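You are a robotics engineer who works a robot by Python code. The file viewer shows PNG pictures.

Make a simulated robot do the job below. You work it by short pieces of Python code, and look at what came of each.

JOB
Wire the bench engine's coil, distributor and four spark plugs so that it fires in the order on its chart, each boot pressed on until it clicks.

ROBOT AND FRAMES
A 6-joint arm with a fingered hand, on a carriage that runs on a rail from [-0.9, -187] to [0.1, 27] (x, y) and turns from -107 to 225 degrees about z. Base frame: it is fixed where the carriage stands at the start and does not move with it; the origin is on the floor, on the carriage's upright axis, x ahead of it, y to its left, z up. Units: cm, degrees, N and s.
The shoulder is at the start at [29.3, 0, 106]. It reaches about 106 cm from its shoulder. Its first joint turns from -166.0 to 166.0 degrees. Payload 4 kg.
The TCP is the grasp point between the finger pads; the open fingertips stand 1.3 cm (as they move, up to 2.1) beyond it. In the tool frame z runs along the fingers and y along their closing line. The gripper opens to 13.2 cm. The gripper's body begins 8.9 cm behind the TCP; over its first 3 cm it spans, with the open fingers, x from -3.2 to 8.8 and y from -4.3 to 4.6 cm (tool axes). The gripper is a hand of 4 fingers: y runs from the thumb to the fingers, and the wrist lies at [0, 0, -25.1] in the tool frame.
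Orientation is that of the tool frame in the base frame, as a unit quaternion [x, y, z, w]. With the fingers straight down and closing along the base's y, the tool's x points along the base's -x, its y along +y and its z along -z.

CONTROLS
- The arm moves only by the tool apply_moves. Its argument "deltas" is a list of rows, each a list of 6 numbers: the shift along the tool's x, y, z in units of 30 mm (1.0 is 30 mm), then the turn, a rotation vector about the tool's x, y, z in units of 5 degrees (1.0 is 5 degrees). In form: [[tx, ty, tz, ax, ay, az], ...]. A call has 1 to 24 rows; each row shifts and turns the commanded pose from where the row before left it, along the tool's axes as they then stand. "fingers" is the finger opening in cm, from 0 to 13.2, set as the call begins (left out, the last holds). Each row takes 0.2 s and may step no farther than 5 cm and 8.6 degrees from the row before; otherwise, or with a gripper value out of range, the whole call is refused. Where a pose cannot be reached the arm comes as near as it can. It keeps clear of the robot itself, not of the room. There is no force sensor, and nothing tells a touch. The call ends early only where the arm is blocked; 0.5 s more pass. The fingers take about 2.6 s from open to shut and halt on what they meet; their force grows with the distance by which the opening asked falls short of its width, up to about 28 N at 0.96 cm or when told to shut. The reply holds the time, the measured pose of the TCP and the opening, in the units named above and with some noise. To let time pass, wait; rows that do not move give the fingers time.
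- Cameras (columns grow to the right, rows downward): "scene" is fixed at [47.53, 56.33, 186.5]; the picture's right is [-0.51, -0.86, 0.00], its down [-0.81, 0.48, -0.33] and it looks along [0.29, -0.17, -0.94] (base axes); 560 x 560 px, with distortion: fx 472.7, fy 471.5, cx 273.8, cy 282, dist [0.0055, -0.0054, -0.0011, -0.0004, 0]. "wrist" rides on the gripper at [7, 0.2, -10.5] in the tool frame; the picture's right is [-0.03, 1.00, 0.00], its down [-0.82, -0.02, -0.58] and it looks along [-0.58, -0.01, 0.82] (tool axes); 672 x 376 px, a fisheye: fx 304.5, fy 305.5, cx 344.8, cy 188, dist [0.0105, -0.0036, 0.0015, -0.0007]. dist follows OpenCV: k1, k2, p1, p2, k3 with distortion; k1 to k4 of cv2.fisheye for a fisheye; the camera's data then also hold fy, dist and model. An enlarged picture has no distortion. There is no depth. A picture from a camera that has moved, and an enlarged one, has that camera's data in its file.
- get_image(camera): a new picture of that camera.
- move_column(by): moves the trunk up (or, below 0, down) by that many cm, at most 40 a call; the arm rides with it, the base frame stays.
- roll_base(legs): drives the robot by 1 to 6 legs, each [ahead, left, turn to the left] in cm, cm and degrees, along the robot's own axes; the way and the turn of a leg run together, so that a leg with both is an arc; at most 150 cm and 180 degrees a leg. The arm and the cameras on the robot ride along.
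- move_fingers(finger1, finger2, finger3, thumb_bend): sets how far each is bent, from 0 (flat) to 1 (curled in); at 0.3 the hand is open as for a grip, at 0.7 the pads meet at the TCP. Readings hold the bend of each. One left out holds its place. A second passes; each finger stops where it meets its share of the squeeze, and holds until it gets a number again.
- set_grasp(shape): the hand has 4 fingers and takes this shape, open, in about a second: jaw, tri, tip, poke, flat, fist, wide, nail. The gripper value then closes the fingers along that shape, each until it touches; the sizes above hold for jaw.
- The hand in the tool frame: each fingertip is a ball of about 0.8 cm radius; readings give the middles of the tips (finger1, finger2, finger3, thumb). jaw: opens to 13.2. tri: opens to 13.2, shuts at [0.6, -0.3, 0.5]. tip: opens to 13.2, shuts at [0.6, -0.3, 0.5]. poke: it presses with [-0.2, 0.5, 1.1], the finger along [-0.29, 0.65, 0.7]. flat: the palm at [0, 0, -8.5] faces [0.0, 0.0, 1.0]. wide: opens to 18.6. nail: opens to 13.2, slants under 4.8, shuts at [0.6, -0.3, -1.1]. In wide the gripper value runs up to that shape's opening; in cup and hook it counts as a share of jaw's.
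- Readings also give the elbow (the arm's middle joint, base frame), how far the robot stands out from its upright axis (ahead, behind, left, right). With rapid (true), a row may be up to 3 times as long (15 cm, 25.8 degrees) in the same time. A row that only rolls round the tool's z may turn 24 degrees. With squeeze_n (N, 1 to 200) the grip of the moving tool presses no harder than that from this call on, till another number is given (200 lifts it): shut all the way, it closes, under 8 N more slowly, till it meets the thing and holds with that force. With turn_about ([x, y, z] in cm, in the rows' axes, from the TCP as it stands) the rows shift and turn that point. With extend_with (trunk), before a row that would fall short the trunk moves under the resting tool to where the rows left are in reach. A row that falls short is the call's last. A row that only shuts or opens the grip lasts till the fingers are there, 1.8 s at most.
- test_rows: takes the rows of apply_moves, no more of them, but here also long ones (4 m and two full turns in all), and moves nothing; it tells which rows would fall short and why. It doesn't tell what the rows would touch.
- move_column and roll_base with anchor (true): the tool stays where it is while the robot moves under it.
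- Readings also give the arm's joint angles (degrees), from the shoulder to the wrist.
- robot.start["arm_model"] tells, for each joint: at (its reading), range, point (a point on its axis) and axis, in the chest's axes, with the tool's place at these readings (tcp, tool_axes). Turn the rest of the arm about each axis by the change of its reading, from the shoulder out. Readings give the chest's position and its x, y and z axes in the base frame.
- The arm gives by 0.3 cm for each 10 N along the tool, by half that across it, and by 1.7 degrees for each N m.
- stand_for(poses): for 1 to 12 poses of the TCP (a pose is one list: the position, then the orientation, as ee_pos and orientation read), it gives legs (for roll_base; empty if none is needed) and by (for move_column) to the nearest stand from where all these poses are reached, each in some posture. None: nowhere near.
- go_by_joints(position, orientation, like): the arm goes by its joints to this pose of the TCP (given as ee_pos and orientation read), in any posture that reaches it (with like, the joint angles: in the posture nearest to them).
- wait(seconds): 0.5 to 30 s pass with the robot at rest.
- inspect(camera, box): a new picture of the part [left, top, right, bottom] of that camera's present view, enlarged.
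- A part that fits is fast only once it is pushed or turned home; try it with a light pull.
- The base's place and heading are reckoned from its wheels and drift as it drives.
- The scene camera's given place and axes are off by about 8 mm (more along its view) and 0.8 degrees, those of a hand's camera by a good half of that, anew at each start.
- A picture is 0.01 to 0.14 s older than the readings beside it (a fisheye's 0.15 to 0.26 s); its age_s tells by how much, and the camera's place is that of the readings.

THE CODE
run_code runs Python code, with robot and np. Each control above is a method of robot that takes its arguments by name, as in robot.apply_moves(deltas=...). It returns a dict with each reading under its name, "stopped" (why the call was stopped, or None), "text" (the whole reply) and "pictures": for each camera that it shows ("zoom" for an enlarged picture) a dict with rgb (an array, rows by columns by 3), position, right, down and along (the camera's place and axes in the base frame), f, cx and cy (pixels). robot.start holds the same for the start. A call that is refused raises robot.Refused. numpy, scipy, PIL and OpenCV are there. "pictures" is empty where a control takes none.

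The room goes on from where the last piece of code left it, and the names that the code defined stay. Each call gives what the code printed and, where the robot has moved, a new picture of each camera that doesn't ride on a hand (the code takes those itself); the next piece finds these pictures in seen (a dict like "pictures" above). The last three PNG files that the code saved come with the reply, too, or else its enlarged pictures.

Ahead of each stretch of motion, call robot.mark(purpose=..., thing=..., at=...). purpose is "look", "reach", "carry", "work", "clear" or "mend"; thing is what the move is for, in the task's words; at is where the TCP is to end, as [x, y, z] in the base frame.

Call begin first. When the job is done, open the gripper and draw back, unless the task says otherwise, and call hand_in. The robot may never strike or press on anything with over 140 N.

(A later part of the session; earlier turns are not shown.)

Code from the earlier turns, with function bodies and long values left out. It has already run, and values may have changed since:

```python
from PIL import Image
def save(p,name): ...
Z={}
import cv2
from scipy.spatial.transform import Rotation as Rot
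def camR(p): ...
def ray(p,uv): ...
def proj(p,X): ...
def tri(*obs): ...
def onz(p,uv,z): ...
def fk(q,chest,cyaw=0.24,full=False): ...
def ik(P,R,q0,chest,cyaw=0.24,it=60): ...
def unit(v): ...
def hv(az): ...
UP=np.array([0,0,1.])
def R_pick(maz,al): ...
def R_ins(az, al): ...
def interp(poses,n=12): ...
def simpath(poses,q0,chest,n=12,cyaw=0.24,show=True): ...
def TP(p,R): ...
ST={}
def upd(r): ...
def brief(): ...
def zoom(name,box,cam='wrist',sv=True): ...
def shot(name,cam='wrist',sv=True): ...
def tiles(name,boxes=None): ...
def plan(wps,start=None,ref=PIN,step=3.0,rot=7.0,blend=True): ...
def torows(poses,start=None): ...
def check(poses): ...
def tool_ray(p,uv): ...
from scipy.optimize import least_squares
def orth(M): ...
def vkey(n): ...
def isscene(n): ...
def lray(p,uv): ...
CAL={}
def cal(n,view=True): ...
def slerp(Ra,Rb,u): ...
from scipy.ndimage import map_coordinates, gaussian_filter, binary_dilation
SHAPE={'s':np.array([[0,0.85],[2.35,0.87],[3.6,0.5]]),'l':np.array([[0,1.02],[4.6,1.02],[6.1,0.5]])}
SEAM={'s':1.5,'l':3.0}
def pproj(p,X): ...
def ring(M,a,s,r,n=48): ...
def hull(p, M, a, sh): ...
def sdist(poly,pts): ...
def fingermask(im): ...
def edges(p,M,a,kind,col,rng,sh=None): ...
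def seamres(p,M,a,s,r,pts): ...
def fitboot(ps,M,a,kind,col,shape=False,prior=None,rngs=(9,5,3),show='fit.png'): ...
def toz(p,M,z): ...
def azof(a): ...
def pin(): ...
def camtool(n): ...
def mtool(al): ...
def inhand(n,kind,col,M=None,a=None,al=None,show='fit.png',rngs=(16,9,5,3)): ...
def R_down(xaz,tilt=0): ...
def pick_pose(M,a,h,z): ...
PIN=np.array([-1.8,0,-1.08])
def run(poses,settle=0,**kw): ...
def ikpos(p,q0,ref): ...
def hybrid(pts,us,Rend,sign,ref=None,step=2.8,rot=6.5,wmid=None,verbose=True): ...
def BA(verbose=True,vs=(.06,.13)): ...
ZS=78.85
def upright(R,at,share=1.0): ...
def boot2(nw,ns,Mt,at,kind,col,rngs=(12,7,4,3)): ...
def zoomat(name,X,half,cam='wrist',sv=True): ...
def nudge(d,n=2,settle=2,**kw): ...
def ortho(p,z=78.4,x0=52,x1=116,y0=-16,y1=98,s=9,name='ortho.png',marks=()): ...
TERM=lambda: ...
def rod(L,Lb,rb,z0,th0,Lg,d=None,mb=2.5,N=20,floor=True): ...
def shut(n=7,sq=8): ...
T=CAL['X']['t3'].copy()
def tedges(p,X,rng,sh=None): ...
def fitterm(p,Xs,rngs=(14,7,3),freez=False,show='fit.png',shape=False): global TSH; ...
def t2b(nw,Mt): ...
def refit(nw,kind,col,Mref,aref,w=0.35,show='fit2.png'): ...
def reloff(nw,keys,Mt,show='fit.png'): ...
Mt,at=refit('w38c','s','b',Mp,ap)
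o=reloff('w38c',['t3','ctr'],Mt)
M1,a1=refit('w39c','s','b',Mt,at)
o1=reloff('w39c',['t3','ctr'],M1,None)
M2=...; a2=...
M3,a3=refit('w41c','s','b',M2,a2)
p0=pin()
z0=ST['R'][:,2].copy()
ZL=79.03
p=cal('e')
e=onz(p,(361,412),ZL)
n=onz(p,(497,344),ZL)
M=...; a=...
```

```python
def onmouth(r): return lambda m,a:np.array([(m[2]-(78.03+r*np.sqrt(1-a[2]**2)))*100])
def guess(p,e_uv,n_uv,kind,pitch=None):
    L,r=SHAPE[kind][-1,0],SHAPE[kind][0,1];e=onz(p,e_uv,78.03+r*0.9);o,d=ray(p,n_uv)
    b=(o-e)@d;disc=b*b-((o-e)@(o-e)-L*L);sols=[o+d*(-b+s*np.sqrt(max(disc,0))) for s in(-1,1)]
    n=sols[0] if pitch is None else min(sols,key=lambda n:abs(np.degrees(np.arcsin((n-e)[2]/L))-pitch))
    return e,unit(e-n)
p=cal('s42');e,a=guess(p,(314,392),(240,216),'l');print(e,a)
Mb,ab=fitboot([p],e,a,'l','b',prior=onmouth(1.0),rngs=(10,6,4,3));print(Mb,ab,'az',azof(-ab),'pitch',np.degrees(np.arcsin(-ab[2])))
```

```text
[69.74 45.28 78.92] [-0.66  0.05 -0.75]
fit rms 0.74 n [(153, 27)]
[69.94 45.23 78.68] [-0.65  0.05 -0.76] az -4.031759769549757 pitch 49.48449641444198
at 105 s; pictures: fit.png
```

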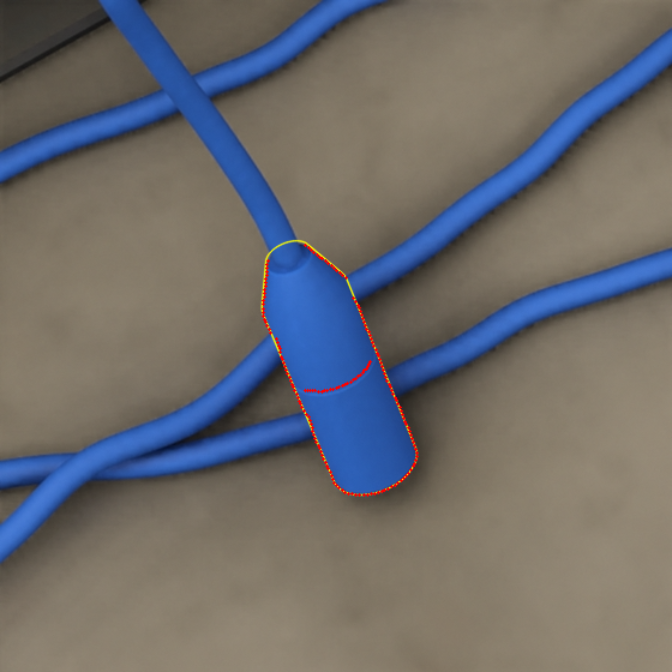

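```python
def pose3(M,a,h,roll=0):
    x=-unit(a);R=R_pick(azof(x),np.degrees(np.arcsin(x[2])));R=R@Rot.from_euler('x',roll,degrees=True).as_matrix();return M+x*h,R
g,Rg=pose3(Mb,ab,3.8);hov=g-Rg[:,2]*3.6;print(g,hov)
robot.mark(purpose='reach',thing='blue lead for cylinder 3, long boot',at=list(map(float,g-Rg@PIN)))
pp=plan([([75,35,101],R_pick(-8,58)),(hov+[0,0,12],Rg)],ref=PIN,step=2.8,rot=5)
run(pp,fingers=3.4)
upd(robot.move_column(by=-12));upd(robot.wait(seconds=0.5));brief();print(ST['chest position'])
shot('w43');zoom('w43c',[240,90,430,280],sv=False)
p=cal('w43c');M2,a2=fitboot([p],Mb,ab,'l','b',prior=onmouth(1.0),rngs=(20,12,7,4,3));print(M2,a2,'az',azof(-a2),'pitch',np.degrees(np.arcsin(-a2[2])))
ps=cal('s42')
for s in (0,6.17):print(tri((p,pproj(p,M2-a2*s)[0]),(ps,pproj(ps,Mb-ab*s)[0])))
```

```text
[72.4  45.06 81.57] [69.67 45.25 83.91]
rows 8 end [-45. -11. 135. 114. -39.   6.] min [-45. -16. 135.  48. -39.   4.] max [-16.  -5. 137. 114. -27.  54.] maxstep 17.3 err 0.0
pos err [-0.23 -0.08 -0.08] rot err [-0.23  0.16 -0.12]
t 107.5 tcp [71.43 45.03 96.49] pinch [69.44 45.17 95.83] q [-45.1 -11.5 135.4 114.7 -39.6   6.3] bend [0.64 0.64 0.64 0.48] w 3.22
 tips [[1.79, 2.48, -1.1], [-1.73, 2.44, -0.97], [-1.8, -2.46, -1.1], [1.77, -2.46, -1.11]]
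t 110.0 tcp [71.54 45.09 84.59] pinch [69.55 45.23 83.92] q [-42.2  -9.8 133.3 114.8 -37.5   4.2] bend [0.64 0.64 0.64 0.48] w 3.22
 tips [[1.79, 2.48, -1.1], [-1.73, 2.44, -0.97], [-1.8, -2.46, -1.1], [1.77, -2.46, -1.11]]
[30.25 26.   75.93]
fit rms 2.67 n [(152, 26)]
[69.97 45.24 78.31] [-0.64  0.04 -0.77] az -3.223188920882251 pitch 50.297918773838305
(array([69.94, 45.23, 78.65]), array([0.01, 0.01]))
(array([74.  , 44.97, 82.96]), array([0.07, 0.07]))
at 110 s; pictures: scene, w43.png, fit.png
```

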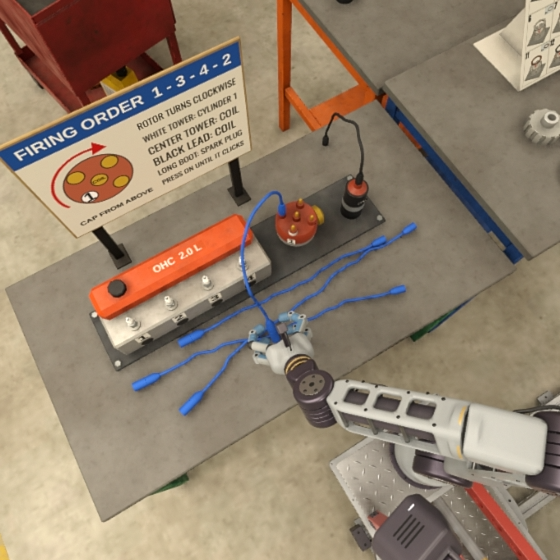

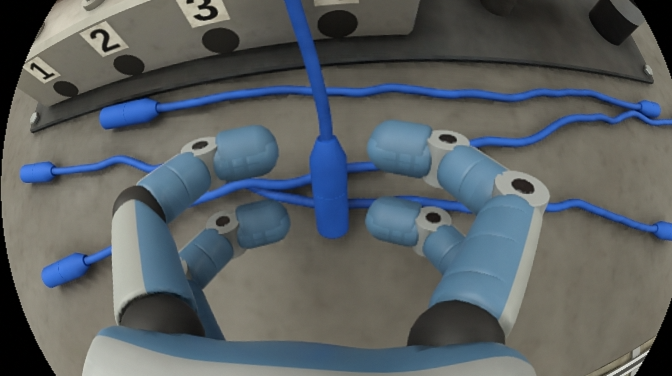

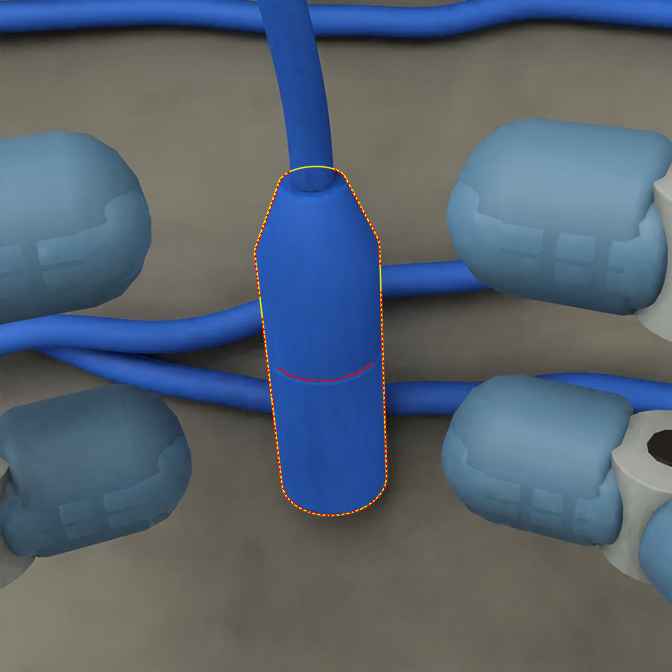

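```python
M3,a3=fitboot([p],toz(p,M2,78.68),a2,'l','b',shape=True,prior=lambda m,a:np.r_[onmouth(1.0)(m,a)*10],rngs=(9,5,3),show=None);print(M3,a3,np.degrees(np.arcsin(-a3[2])),SHAPE['l'].ravel(),SEAM)
nk=M3-a3*SHAPE['l'][-1,0];o_,d_=ray(p,(300,100));print('cable 1.3 behind the neck, sideways',Rg.T@(o_+d_*np.linalg.norm(nk-a3*1.3-o_)-nk))
```

```text
fit rms 0.31 n [(152, 26)]
[69.94 45.22 78.66] [-0.63  0.04 -0.78] 51.08146713926251 [0.   0.97 4.92 0.98 6.07 0.49] {'s': np.float64(1.5559070015112308), 'l': np.float64(3.0739134616660366)}
cable 1.3 behind the neck, sideways [ 1.29 -0.09 -0.04]
at 110 s; pictures: none, as the robot has not moved
```

```python
g,Rg=pose3(M3,a3,3.8);Rg=R_pick(azof(-a3),53);g=g+Rg[:,2]*0.15
run(plan([(g-Rg[:,2]*1.2,Rg),(g,Rg)],ref=PIN,step=1.2,rot=4),settle=1)
zoom('w44c',[240,120,430,310],sv=False)
Mt,at=inhand('w44c','l','b',M=ST['R'].T@(M3-ST['P']),a=ST['R'].T@a3,rngs=(14,9,5,3),show='fit2.png')
shut(6)
zoom('w45c',[240,120,430,310],sv=False)
Mt,at=inhand('w45c','l','b',Mt,at,rngs=(14,9,5,3))
```

```text
rows 4 end [-40.  -5. 135.  99. -34.  19.] min [-42. -10. 133.  99. -38.   4.] max [-40.  -5. 135. 115. -34.  19.] maxstep 4.7 err 0.0
pos err [-0.01 -0.09  0.03] rot err [-0.05  0.23  0.1 ]
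t 111.2 tcp [74.37 44.87 82.34] pinch [72.42 44.98 81.56] q [-39.3  -5.3 135.2  99.5 -33.2  17.9] bend [0.64 0.64 0.64 0.48] w 3.22
 tips [[1.79, 2.48, -1.1], [-1.73, 2.44, -0.97], [-1.8, -2.46, -1.1], [1.77, -2.46, -1.11]]
fit rms 0.39 n [(152, 23)]
M [-5.57 -0.12 -1.38] alpha -178.6 yaw -0.2 mouth beyond pinch 3.78 off (towards camera) -0.21
t 113.8 tcp [74.35 44.88 82.31] pinch [72.4  44.99 81.53] q [-39.3  -5.3 135.2  99.4 -33.2  18.1] bend [0.75 0.72 0.71 0.59] w 0.72
 tips [[1.85, 0.63, -0.99], [-1.79, 1.34, -1.07], [-1.77, -1.59, -1.09], [1.81, -1.04, -0.98]]
fit rms 0.32 n [(119, 24)]
M [-5.62 -0.06 -1.58] alpha -175.4 yaw 2.0 mouth beyond pinch 3.84 off (towards camera) -0.19
at 114 s; pictures: scene, fit2.png, fit.png
```

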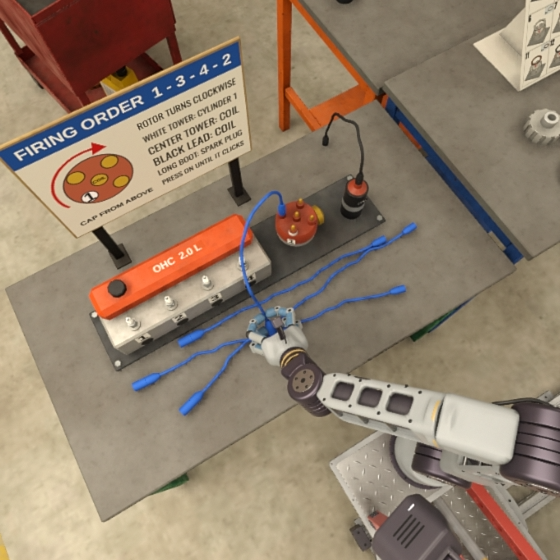

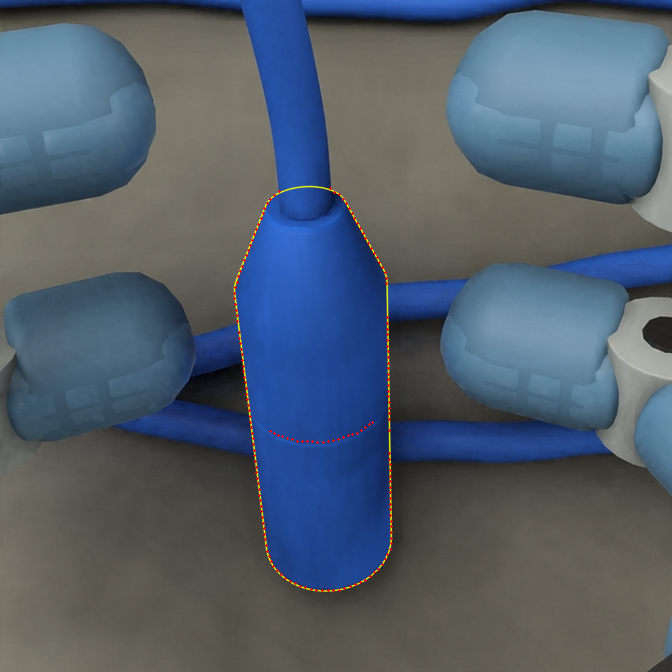

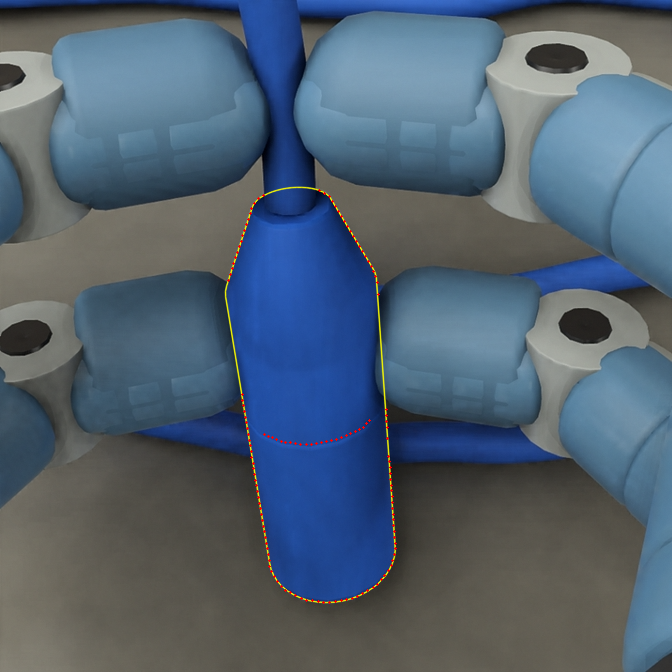

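```python
Mp,ap=Mt.copy(),at.copy();T=CAL['X']['p3'].copy()
robot.mark(purpose='carry',thing='long boot to spark plug 3',at=list(map(float,T+[1,0,5])))
p0=pin();Rc=R_pick(8,92)
pp=plan([(p0+[0.3,0.2,3],R_pick(-3,56)),([74,48,92],R_pick(2,72)),([79,51.5,98],R_pick(6,86)),(T+[-1.2,-0.1,6.4],Rc)],ref=PIN,step=2.4,rot=5)
run(pp,settle=2)
shot('w46');zoom('w46c',[240,160,430,350],sv=False)
Mt,at=refit('w46c','l','b',Mp,ap);print(t2b('w46c',Mt),ST['R']@at)
zoomat('s46',T+[0,0,2],28,'scene')
```

```text
rows 12 end [-36.   3. 123.  41. -46.  58.] min [-44. -10. 123.  41. -46.  17.] max [-36.   3. 135.  99. -33.  58.] maxstep 5.6 err 0.0
pos err [ 0.   -0.11 -0.06] rot err [ 0.36 -0.17 -0.05]
t 116.9 tcp [ 86.79  52.58 100.15] pinch [85.79 52.45 98.31] q [-35.8   3.4 122.5  40.7 -46.3  58.5] bend [0.75 0.72 0.71 0.59] w 0.71
 tips [[1.85, 0.63, -0.99], [-1.79, 1.34, -1.07], [-1.77, -1.59, -1.09], [1.81, -1.04, -0.98]]
fit rms 0.3 n [(122, 25)]
M [-5.61 -0.07 -1.59] alpha -175.1 yaw 2.1 mouth beyond pinch 3.84 off (towards camera) -0.19
[85.37 52.55 94.54] [-0.04 -0.04 -1.  ]
at 117 s; pictures: scene, w46.png, fit2.png, s46.png
```

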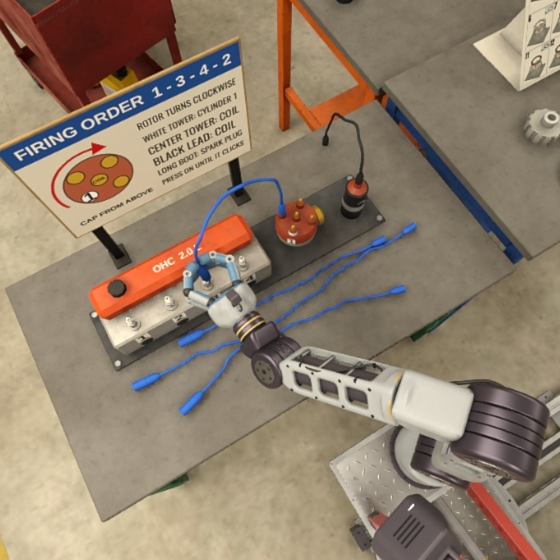

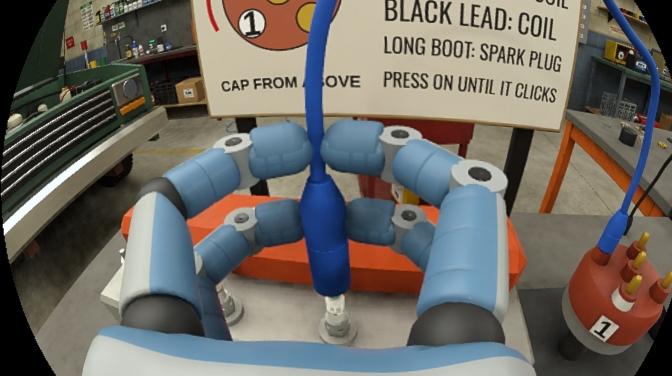

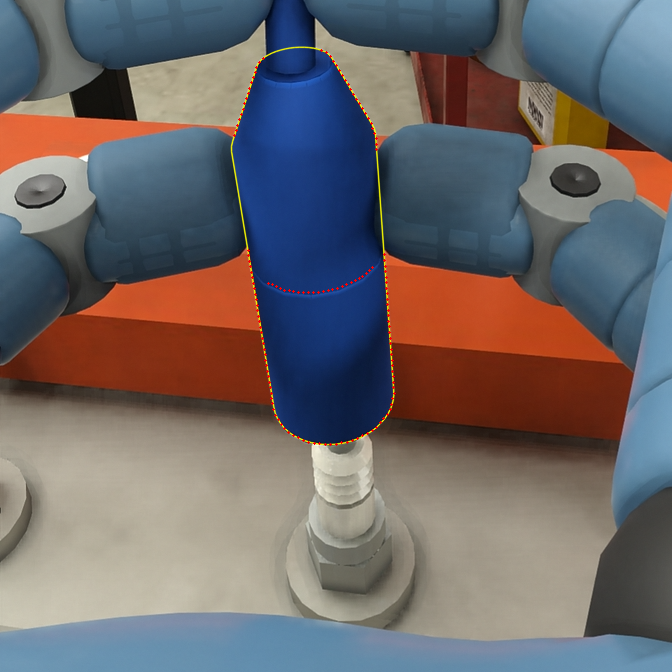

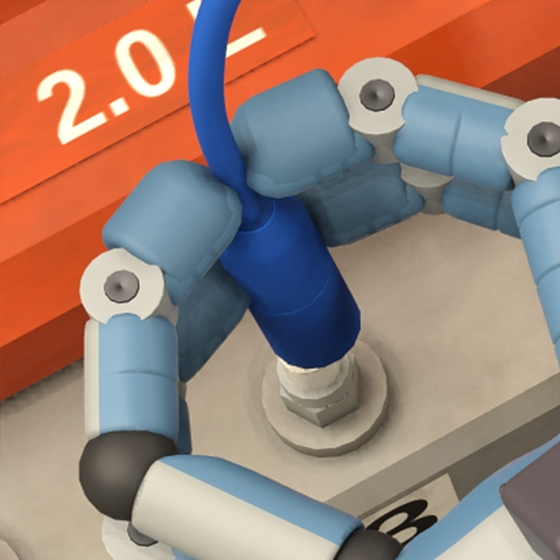

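```python
zoom('w46t',[305,280,370,345]);zoomat('s46t',T+[0,0,-3],15,'scene')
im=Z['w1b']['rgb'][300:490,405:595];Image.fromarray(im).resize((760,760),Image.BICUBIC).save('crop.png')
for n in('w46t','s46t'):print(pproj(cal(n),[T-[0,0,h] for h in(0,1,3,5,5.5)]))
```

```text
[[341.65  93.75]
 [347.66 182.18]
 [358.7  344.27]
 [368.56 489.28]
 [370.87 523.17]]
[[238.18 212.61]
 [249.8  237.38]
 [272.41 285.56]
 [294.21 332.02]
 [299.54 343.37]]
at 117 s; pictures: w46t.png, s46t.png, crop.png
```

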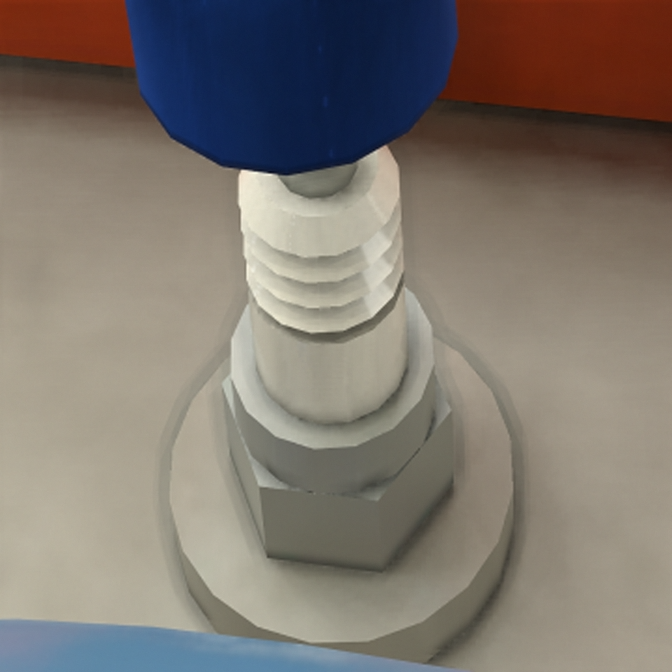

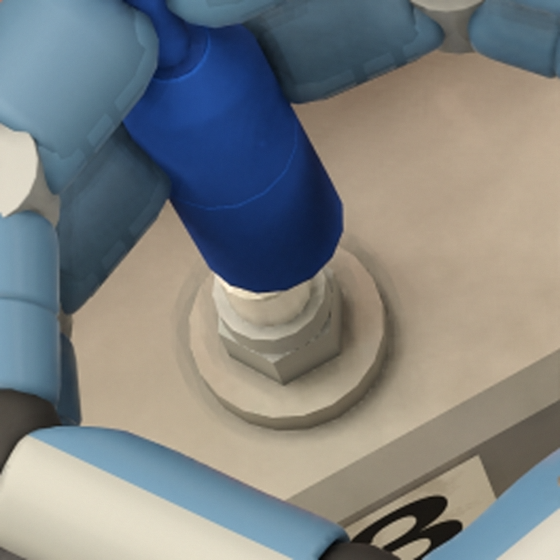

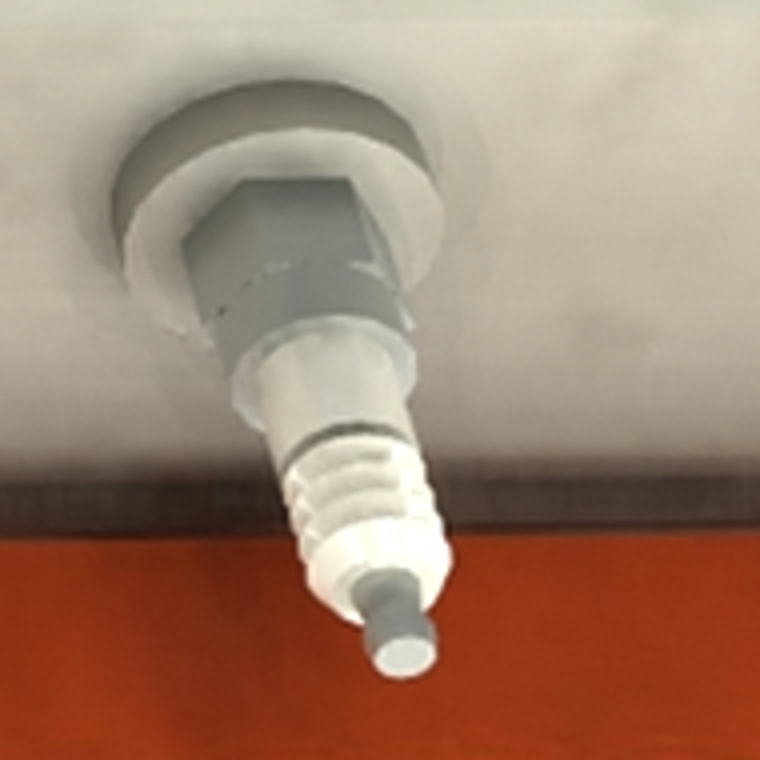

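```python
WP={'w46t':[(170,480),(171,500),(183,555),(230,616),(302,643),(390,635),(468,588),(512,510),(510,440),(487,380),(438,333),(224,356),(186,408)],
's46t':[(190,330),(197,372),(222,400),(262,415),(300,418),(338,405),(367,378),(383,340),(380,295),(360,258),(212,280),(197,298)],
'w1b':[(405+u/4-0.4,300+v/4-0.4) for u,v in[(125,265),(135,215),(180,165),(240,137),(300,128),(360,138),(415,172),(443,225),(430,265),(135,300),(165,325)]]}
def circ(p,pts,z,r=None,c0=None):
    Q=np.array([onz(p,uv,z)[:2] for uv in pts]);f=lambda x:np.linalg.norm(Q-x[:2],axis=1)-(x[2] if r is None else r)
    s=least_squares(f,np.r_[Q.mean(0) if c0 is None else c0[:2],1.5],loss='soft_l1',f_scale=0.03);return s.x
for z in (86.8,87.1,87.4):print(z,[circ(cal(n),WP[n],z) for n in WP])
print(T,'tip by w1b+e',tri((cal('w1b'),(505.5,463.5)),(cal('e'),(499,38))))
for n,uv in dict(collar=(333,358),insul_top=(319,178),stud_base=(318,166)).items():
    o_,d_=ray(cal('w46t'),uv);t=((T+[0,.15,0]-o_)[:2]@d_[:2])/(d_[:2]@d_[:2]);print(n,o_+d_*t)
```

```text
86.8 [array([87.24, 52.92,  1.46]), array([87.16, 52.68,  1.41]), array([87.63, 52.87,  1.41])]
87.1 [array([87.07, 52.88,  1.44]), array([87.05, 52.69,  1.41]), array([87.31, 52.76,  1.4 ])]
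87.4 [array([86.89, 52.84,  1.42]), array([86.93, 52.7 ,  1.4 ]), array([86.99, 52.65,  1.39])]
[86.98 52.64 91.97] tip by w1b+e (array([86.95, 52.65, 92.03]), array([0.03, 0.03]))
collar [86.97 52.86 88.78]
insul_top [86.97 52.86 91.01]
stud_base [86.97 52.86 91.15]
at 117 s; pictures: none, as the robot has not moved
```

```python
ZW=87.35
def washer(p,Xp,rng=(0.35,0.15),show=None,name='fit.png'):
    c=np.array([Xp[0],Xp[1],ZW]);im=gaussian_filter(p['rgb'].astype(float),(0.8,0.8,0));lum=im.sum(2);H=lum.shape[0]
    a0=np.arctan2(*(p['position']-c)[1::-1]);sc=p['f']/np.linalg.norm(c-p['position'])
    for rg in rng:
        pts=[]
        for t in a0+np.radians(np.linspace(-75,75,50)):
            u=np.array([np.cos(t),np.sin(t),0]);rr=1.4+np.linspace(-rg,rg,41);xy=pproj(p,c+np.outer(rr,u))
            if xy.min()<1 or xy.max()>H-2:continue
            col=np.stack([map_coordinates(im[...,k],[xy[:,1],xy[:,0]],order=1) for k in range(3)],1)
            if (col[:,2]>col[:,0]+4).any():continue
            g=-np.gradient(col.sum(1));i=np.argmax(g)
            if 1<i<39 and g[i]*40/(2*rg*sc)>6:pts.append(xy[i])
        x=circ(p,pts,ZW,1.4,c);c[:2]=x[:2]
    if show:
        o=p['rgb'].copy();cv2.polylines(o,[np.round(pproj(p,ring(c,UP,0,1.4)[0])*16).astype(np.int32)],True,(0,255,255),1,cv2.LINE_AA,4)
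        for q in pts:cv2.circle(o,tuple(np.round(q).astype(int).tolist()),1,(255,0,0),-1)
        Image.fromarray(o).save(name)
    print('washer',c,'n',len(pts));return np.r_[c[:2],92.0]
def sceneoff(ns,nw,Mt,at,Tb,kind,col,show=None):
    ps=cal(ns);Mw=t2b(nw,Mt);aw=ST['R']@at;d0=np.linalg.norm(Mw-ps['position'])
    Ms,_=fitboot([ps],Mw,aw,kind,col,rngs=(12,7,4,3),prior=lambda m,a:np.r_[(a-aw)*100,(np.linalg.norm(m-ps['position'])-d0)*20],show=show)
    o=Tb-toz(ps,Ms,Mw[2]);print('scene: tip - mouth',o);return o
Tw=washer(cal('w46c'),T+[0,.15,0]);o=Tw-t2b('w46c',Mt);print('wrist: tip - mouth',o)
os_=sceneoff('s46t','w46c',Mt,at,washer(cal('s46t'),T),'l','b');o=0.5*(o+os_)
m0=ST['P']+ST['R']@Mt;Ri=upright(ST['R'],at,0.8)
run(plan([(m0+o+[0,0,1.5],Ri),(m0+o+[0,0,0.45],Ri)],ref=Mt,step=0.9,rot=3),settle=2)
zoom('w47c',[240,160,430,350],sv=False);zoomat('s47',T+[0,0,-1],18,'scene',sv=False)
Mt,at=refit('w47c','l','b',Mp,ap,show=None);Tw=washer(cal('w47c'),T+[0,.1,0],show=1);o=Tw-t2b('w47c',Mt);print('wrist: tip - mouth',o)
os_=sceneoff('s47','w47c',Mt,at,washer(cal('s47'),T),'l','b',show='fit2.png')
```

```text
washer [86.92 52.85 87.35] n 35
wrist: tip - mouth [ 1.55  0.29 -2.54]
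washer [87.   52.71 87.35] n 50
fit rms 1.31 n [(95, 0)]
scene: tip - mouth [ 1.4   0.27 -2.54]
rows 4 end [-35.   7. 123.  36. -51.  65.] min [-36.   3. 122.  36. -51.  58.] max [-35.   7. 123.  41. -46.  65.] maxstep 2.2 err 0.0
pos err [-0.05 -0.03  0.15] rot err [-0.16 -0.1   0.11]
t 118.1 tcp [88.02 52.66 98.26] pinch [87.08 52.58 96.38] q [-34.9   7.1 123.2  35.9 -51.1  64.8] bend [0.75 0.72 0.71 0.59] w 0.71
 tips [[1.85, 0.63, -0.99], [-1.79, 1.34, -1.07], [-1.77, -1.59, -1.09], [1.81, -1.04, -0.98]]
fit rms 0.31 n [(123, 25)]
M [-5.61 -0.07 -1.6 ] alpha -175.1 yaw 2.1 mouth beyond pinch 3.84 off (towards camera) -0.19
washer [87.08 52.84 87.35] n 16
wrist: tip - mouth [ 0.16  0.02 -0.46]
washer [87.   52.7  87.35] n 50
fit rms 0.6 n [(83, 0)]
scene: tip - mouth [ 0.02 -0.03 -0.46]
at 118 s; pictures: scene, fit.png, fit2.png
```

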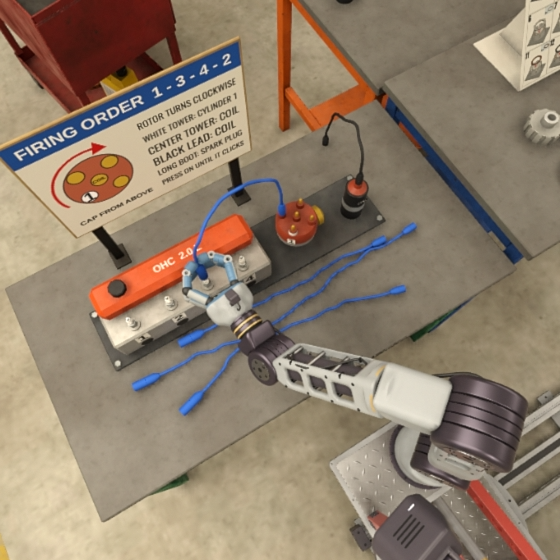

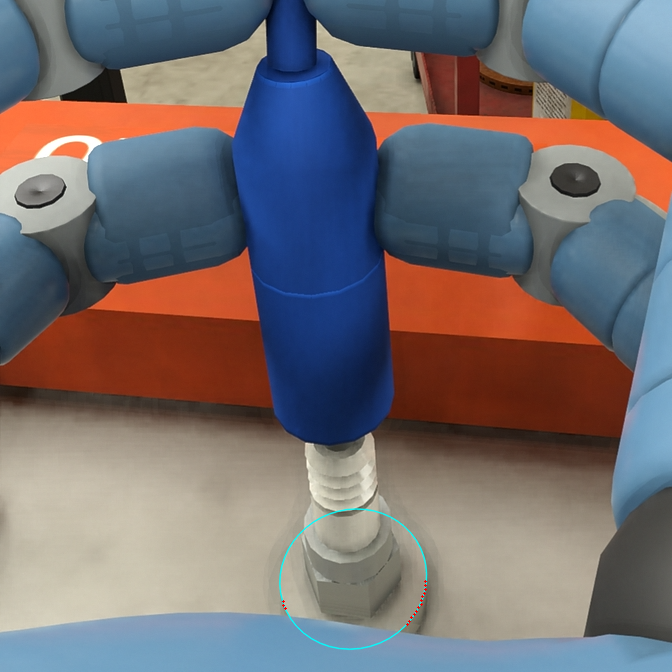

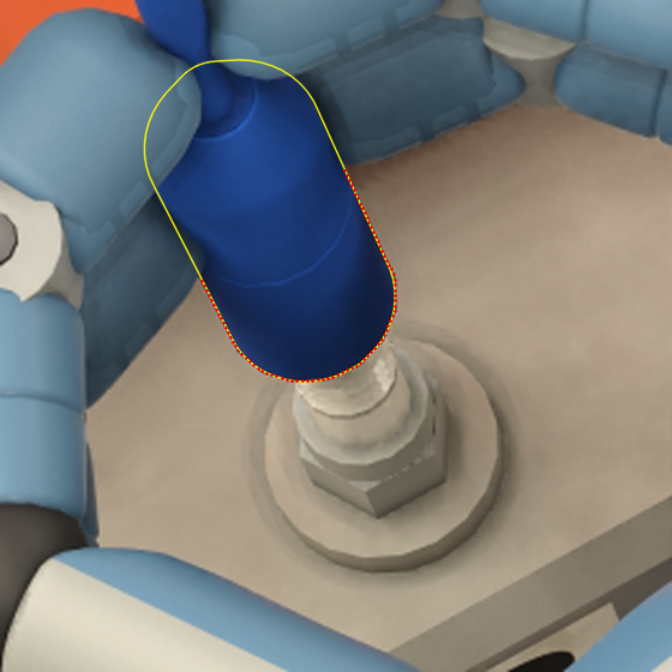

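```python
robot.mark(purpose='work',thing='press long boot on spark plug 3',at=list(map(float,ST['P']+[0,0,-3.5])))
nudge([0.06,0,-2.4],n=5,settle=1)
zoom('w48c',[240,160,430,350],sv=False)
M1,a1=refit('w48c','l','b',Mt,at);z1=t2b('w48c',M1);print(M1-Mt,z1)
if np.linalg.norm(M1-Mt)<0.25:
    upd(robot.apply_moves(deltas=[[0]*6],fingers=0.0,squeeze_n=18))
    nudge([0,0,-(z1[2]-88.9)-0.6],n=5,settle=2)
    zoom('w49c',[240,160,430,350],sv=False)
    M2,a2=refit('w49c','l','b',M1,a1);print(M2-Mt,t2b('w49c',M2))
zoomat('s49',T+[0,0,-1],18,'scene')
```

```text
moved [ 0.09 -0.09 -2.24]
t 119.7 tcp [88.11 52.57 96.02] pinch [87.17 52.49 94.14] q [-34.9   8.9 124.9  34.3 -54.   67.4] bend [0.75 0.72 0.71 0.59] w 0.74
 tips [[1.85, 0.63, -0.99], [-1.79, 1.34, -1.07], [-1.77, -1.59, -1.09], [1.81, -1.04, -0.98]]
fit rms 0.31 n [(123, 25)]
M [-5.56 -0.05 -1.66] alpha -174.5 yaw 2.3 mouth beyond pinch 3.79 off (towards camera) -0.22
[ 0.01  0.01 -0.03] [86.84 52.73 90.18]
moved [-0.13  0.03 -1.13]
t 123.1 tcp [88.   52.61 94.85] pinch [87.07 52.54 92.97] q [-34.9  10.2 125.8  33.3 -56.3  69.2] bend [0.75 0.73 0.72 0.6 ] w 0.64
 tips [[1.79, 0.73, -1.14], [-1.75, 1.27, -1.22], [-1.78, -1.46, -1.2], [1.78, -1.01, -0.99]]
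fit rms 0.3 n [(118, 25)]
M [-5.45 -0.06 -1.68] alpha -174.7 yaw 2.0 mouth beyond pinch 3.69 off (towards camera) -0.26
[ 0.09 -0.   -0.03] [86.86 52.74 89.15]
at 123 s; pictures: scene, fit2.png, s49.png
```

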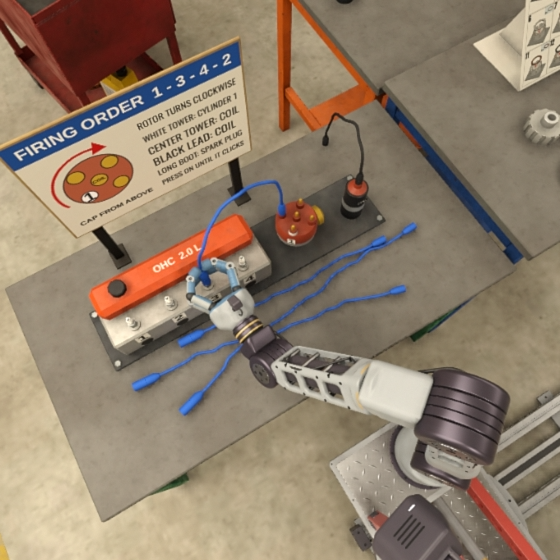

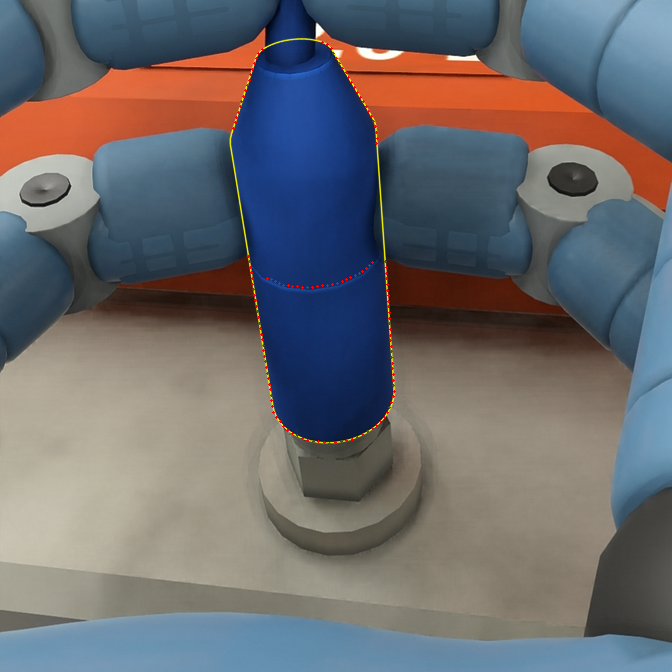

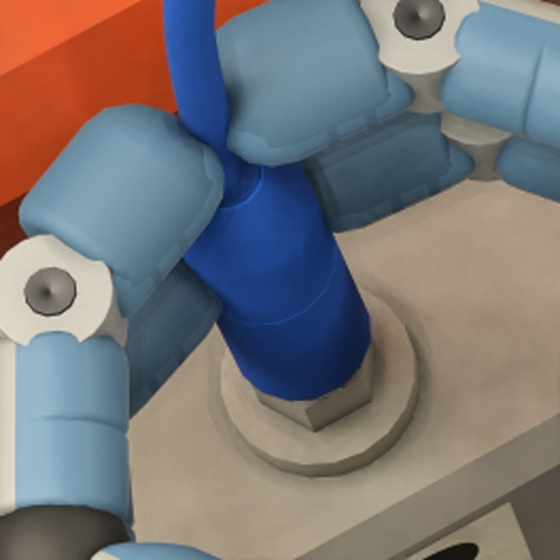

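```python
robot.mark(purpose='work',thing='light pull on the plug 3 boot',at=list(map(float,ST['P']+[0,0,0.4])))
def seat(nw,Mt,T):
    Tw=washer(cal(nw),T);p=cal(nw);Mw=t2b(nw,Mt);o_=p['position'];d_=unit(Mw-o_);t=((Tw-o_)[:2]@d_[:2])/(d_[:2]@d_[:2]);print('mouth height on the plug axis %.2f'%(o_+d_*t)[2])
seat('w49c',M2,T)
nudge([0,0,1.4],n=4,fingers=0.0,squeeze_n=4)
zoom('w50c',[240,160,430,350],sv=False)
M3,a3=refit('w50c','l','b',M2,a2);print(M3-M2,t2b('w50c',M3));seat('w50c',M3,T)
zoomat('s50',T+[0,0,-1],18,'scene')
```

```text
washer [87.03 52.79 87.35] n 50
mouth height on the plug axis 88.96
moved [-0.04  0.15  0.15]
t 124.6 tcp [87.96 52.76 95.  ] pinch [87.02 52.67 93.13] q [-35.    9.6 125.6  33.8 -55.1  68.3] bend [0.75 0.72 0.71 0.59] w 0.72
 tips [[1.78, 0.72, -1.01], [-1.81, 1.34, -1.08], [-1.77, -1.61, -1.08], [1.75, -1.14, -1.0]]
fit rms 0.28 n [(123, 24)]
M [-5.65 -0.06 -1.59] alpha -175.4 yaw 2.0 mouth beyond pinch 3.88 off (towards camera) -0.20
[-0.06  0.01 -0.02] [86.71 52.71 89.22]
washer [86.94 52.78 87.35] n 50
mouth height on the plug axis 88.95
at 125 s; pictures: scene, fit2.png, s50.png
```

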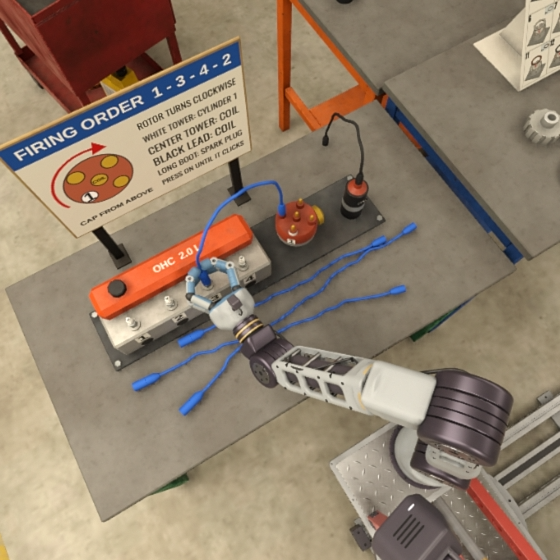

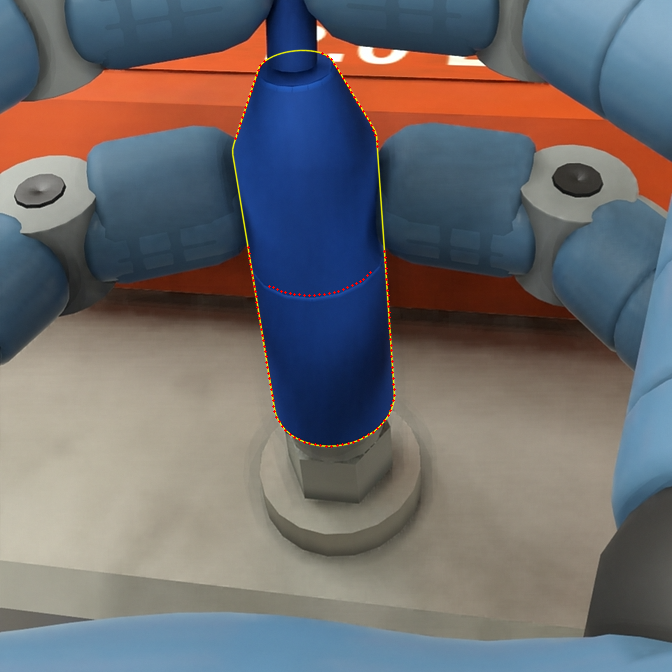

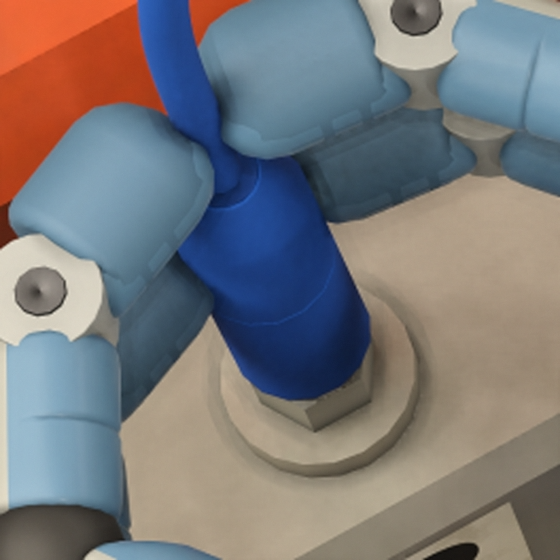

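```python
robot.mark(purpose='clear',thing='long boot on spark plug 3',at=[81,52,98])
upd(robot.apply_moves(deltas=[[0]*6],fingers=3.0,squeeze_n=8));brief()
p0=pin();z0=ST['R'][:,2].copy()
run(plan([(p0-z0*3+[0,0,0.3],R_pick(8,90)),(p0-z0*7+[0,-0.5,2],R_pick(8,82))],ref=PIN,step=2.3,rot=5))
e,n=CAL['X']['C_end'].copy(),CAL['X']['C_neck'].copy();print(e,n)
g,Rg=pick_pose(e,e-n,2.3,78.8)
robot.mark(purpose='reach',thing='long blue lead, short boot (to shift aside)',at=list(map(float,g-Rg@PIN)))
pp=hybrid([[74,38,97],[74,18,93],[76.5,5,87],g+[0,0,3.2]],[0.25,0.65,0.95,1],Rg,+1,step=3.2,rot=8)
run(pp,settle=1,fingers=2.7)
shot('w51');zoom('w51c',[250,100,420,270],sv=False)
p=cal('w51c');Mb,ab=fitboot([p],np.r_[e[:2],ZS],(e-n)*[1,1,0],'s','b',rngs=(22,12,7,4,3));print(Mb,ab,azof(ab))
```

```text
t 125.8 tcp [87.99 52.63 95.32] pinch [87.05 52.55 93.44] q [-34.9   9.5 125.4  33.9 -54.9  68.1] bend [0.66 0.66 0.66 0.5 ] w 2.91
 tips [[1.72, 2.33, -1.19], [-1.79, 2.31, -1.14], [-1.79, -2.34, -1.05], [1.78, -2.32, -1.06]]
rows 4 end [-39.  -4. 129.  54. -40.  48.] min [-39.  -4. 125.  34. -55.  48.] max [-35.  10. 129.  54. -40.  68.] maxstep 7.1 err 0.001
pos err [ 0.25  0.24 -0.1 ] rot err [-0.08 -0.2  -0.03]
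t 127.1 tcp [81.69 51.51 96.45] pinch [80.39 51.32 94.81] q [-39.2  -3.  128.5  53.8 -40.   48.4] bend [0.66 0.66 0.66 0.5 ] w 2.91
 tips [[1.72, 2.33, -1.19], [-1.79, 2.31, -1.14], [-1.79, -2.34, -1.05], [1.78, -2.32, -1.06]]
[76.98  0.73 78.77] [76.66  4.43 78.77]
   [77.6 45.6 95.8] wrist [ 55.  41. 102.] z [ 0.96  0.19 -0.19] x [0.15 0.2  0.97] [-32. -13. 134.  48. -28.  40.]
   [74.2 36.5 96.6] wrist [ 52.  33. 105.] z [ 0.94  0.19 -0.28] x [0.16 0.49 0.86] [-17. -24. 138.  39. -10.  27.]
   [74.  26.9 94.8] wrist [ 54.  26. 108.] z [ 0.87  0.09 -0.49] x [0.25 0.77 0.59] [  0. -24. 133.  28.  11.  12.]
   [74.2 17.9 92.7] wrist [ 58.  19. 110.] z [ 0.69  0.   -0.72] x [0.28 0.92 0.27] [ 14. -17. 124.  18.  31.  -3.]
   [75.4 10.6 89.6] wrist [ 65.  13. 111.] z [ 0.43 -0.02 -0.9 ] x [0.16 0.99 0.05] [ 21.  -5. 112.  10.  49. -15.]
   [76.6  4.2 84.8] wrist [ 74.   6. 109.] z [ 0.1  -0.02 -0.99] x [-0.04  1.   -0.02] [ 24.  10.  99.   2.  66. -27.]
   [76.8  3.  82. ] wrist [ 77.   5. 106.] z [-0. -0. -1.] x [-0.09  1.   -0.  ] [ 25.  15.  97.  -0.  69. -29.]
rows 18 end [ 25.  15.  97.  -0.  69. -29.] min [-39. -25.  97.  -0. -40. -29.] max [ 25.  15. 138.  54.  69.  48.] maxstep 7.2 err 0.001
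pos err [-0.3  -0.27  0.12] rot err [0.24 0.09 0.01]
t 131.2 tcp [76.32  4.55 81.04] pinch [76.48  2.75 82.11] q [ 25.1  14.5  96.7   0.1  69.1 -29.9] bend [0.67 0.67 0.67 0.52] w 2.62
 tips [[1.8, 2.09, -1.11], [-1.8, 2.15, -1.12], [-1.79, -2.1, -1.08], [1.76, -2.21, -0.93]]
fit rms 0.3 n [(154, 24)]
[77.04  0.36 78.85] [ 0.07 -1.    0.04] -86.1538050591879
at 131 s; pictures: scene, w51.png, fit.png
```

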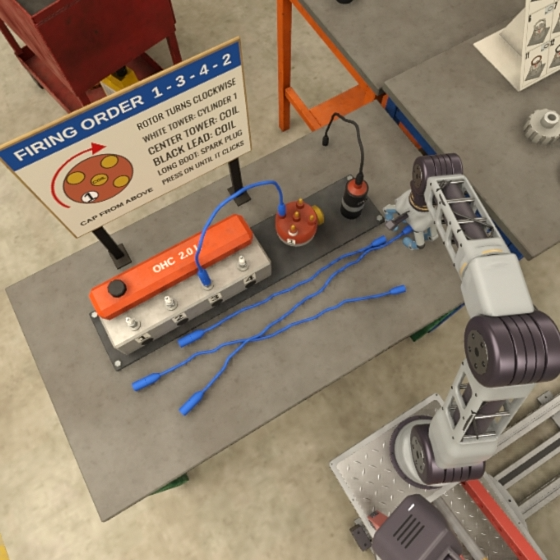

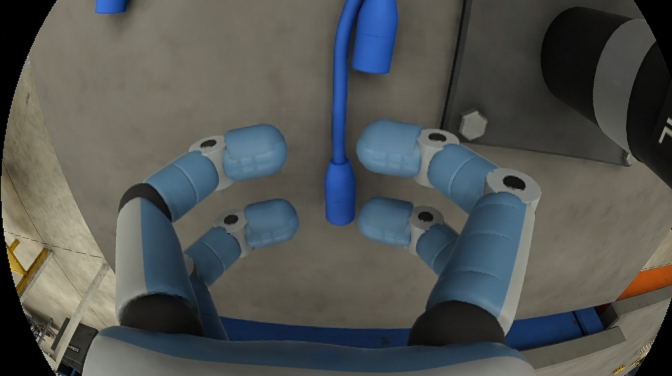

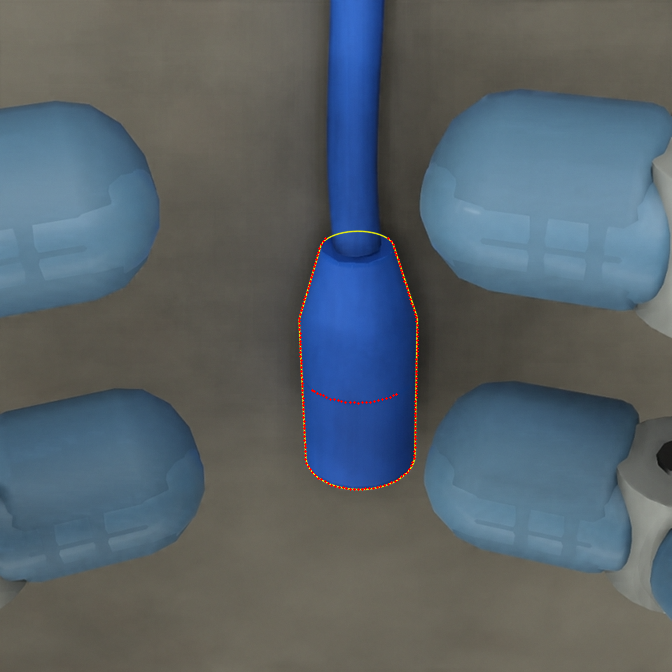

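```python
g,Rg=pick_pose(toz(p,Mb,ZS),ab,2.1,78.8)
run(plan([(g+[0,0,1.2],Rg),(g,Rg)],ref=PIN,step=1.1))
shut(5)
robot.mark(purpose='carry',thing='long blue lead, short end aside',at=[68,3,78])
p0=pin();Rs=R_down(78)
pp=plan([(p0+[0,0,1.6],Rg)],ref=PIN,step=0.8)+plan([([73,2,85],R_down(86)),([67.5,1,84],Rs),([67.5,1,80.5],Rs),([67.5,1,79.0],Rs)],start=(p0+[0,0,1.6]-Rg@PIN,Rg),ref=PIN,step=2.0)
run(pp,settle=1)
shot('w52')
```

```text
rows 4 end [ 25.  16.  99.  -0.  64. -29.] min [ 25.  14.  97.  -0.  64. -30.] max [ 25.  16.  99.   0.  69. -29.] maxstep 1.2 err 0.0
pos err [0.12 0.15 0.05] rot err [0.08 0.08 0.2 ]
t 132.5 tcp [76.9   4.4  77.77] pinch [77.03  2.6  78.85] q [ 25.1  16.5  99.    0.1  64.6 -28.9] bend [0.67 0.67 0.67 0.52] w 2.62
 tips [[1.8, 2.09, -1.11], [-1.8, 2.15, -1.12], [-1.79, -2.1, -1.08], [1.81, -2.16, -1.12]]
t 134.0 tcp [76.89  4.39 77.82] pinch [77.02  2.59 78.89] q [ 25.1  16.5  98.9   0.2  64.8 -29. ] bend [0.74 0.71 0.71 0.59] w 0.8
 tips [[1.81, 0.93, -0.99], [-1.81, 1.58, -1.1], [-1.83, -1.49, -1.12], [1.8, -1.13, -0.96]]
rows 11 end [ 32.   7. 111.  -0.  61. -20.] min [ 25.   6.  98.  -0.  61. -29.] max [ 32.  16. 111.   0.  71. -20.] maxstep 2.8 err 0.0
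pos err [-0.03  0.07 -0.06] rot err [-0.63  0.23  0.07]
t 136.9 tcp [67.84  2.83 77.86] pinch [67.47  1.08 78.96] q [ 31.4   7.1 111.6  -0.7  61.1 -18.9] bend [0.74 0.72 0.72 0.59] w 0.67
 tips [[1.77, 0.84, -0.93], [-1.81, 1.47, -1.12], [-1.74, -1.37, -1.12], [1.8, -1.13, -0.96]]
at 137 s; pictures: scene, w52.png
```

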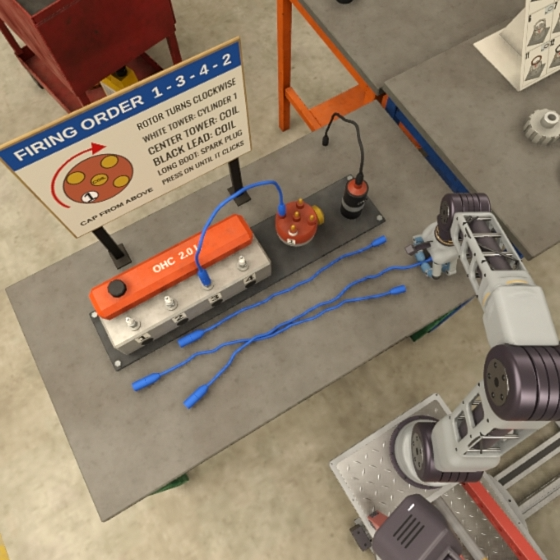

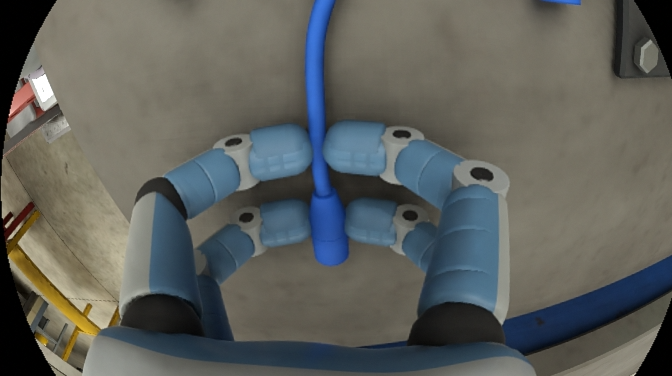

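```python
robot.mark(purpose='clear',thing='long blue lead, short boot',at=[68,3,81])
upd(robot.apply_moves(deltas=[[0]*6],fingers=2.7))
e,n=CAL['X']['D_end'].copy(),CAL['X']['D_neck'].copy();print(e,n)
g,Rg=pick_pose(e,e-n,2.5,78.8)
robot.mark(purpose='reach',thing='blue lead for cylinder 4, short boot',at=list(map(float,g-Rg@PIN)))
run(plan([(pin()+[0,0,3],ST['R']),(g+[-4,-4,4.5],Rg),(g+[0,0,3.2],Rg)],ref=PIN,step=2.4),settle=1)
shot('w53');zoom('w53c',[250,100,420,270],sv=False)
p=cal('w53c');Mb,ab=fitboot([p],np.r_[e[:2],ZS],(e-n)*[1,1,0],'s','b',rngs=(22,12,7,4,3));print(Mb,ab,azof(ab))
ortho(cal(shot('s53','scene',sv=False)),marks=TERM())
```

```text
[77.91  9.12 78.99] [78.31 12.72 78.66]
rows 8 end [15. 13. 99. -0. 68. -8.] min [ 15.   6.  99.  -1.  61. -19.] max [ 31.  13. 112.  -0.  69.  -8.] maxstep 3.2 err 0.0
pos err [ 0.07 -0.05 -0.04] rot err [ 0.15 -0.17 -0.2 ]
t 139.9 tcp [78.45 13.34 80.88] pinch [78.24 11.55 81.95] q [15.  13.2 98.7  0.2 68.1 -8.3] bend [0.67 0.67 0.67 0.51] w 2.61
 tips [[1.84, 2.22, -1.06], [-1.86, 2.2, -1.16], [-1.76, -2.16, -1.09], [1.81, -2.19, -1.15]]
fit rms 0.35 n [(155, 21)]
[78.43  9.23 78.87] [-0.06 -1.   -0.  ] -93.25923553721914
at 140 s; pictures: scene, w53.png, fit.png, ortho.png
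```

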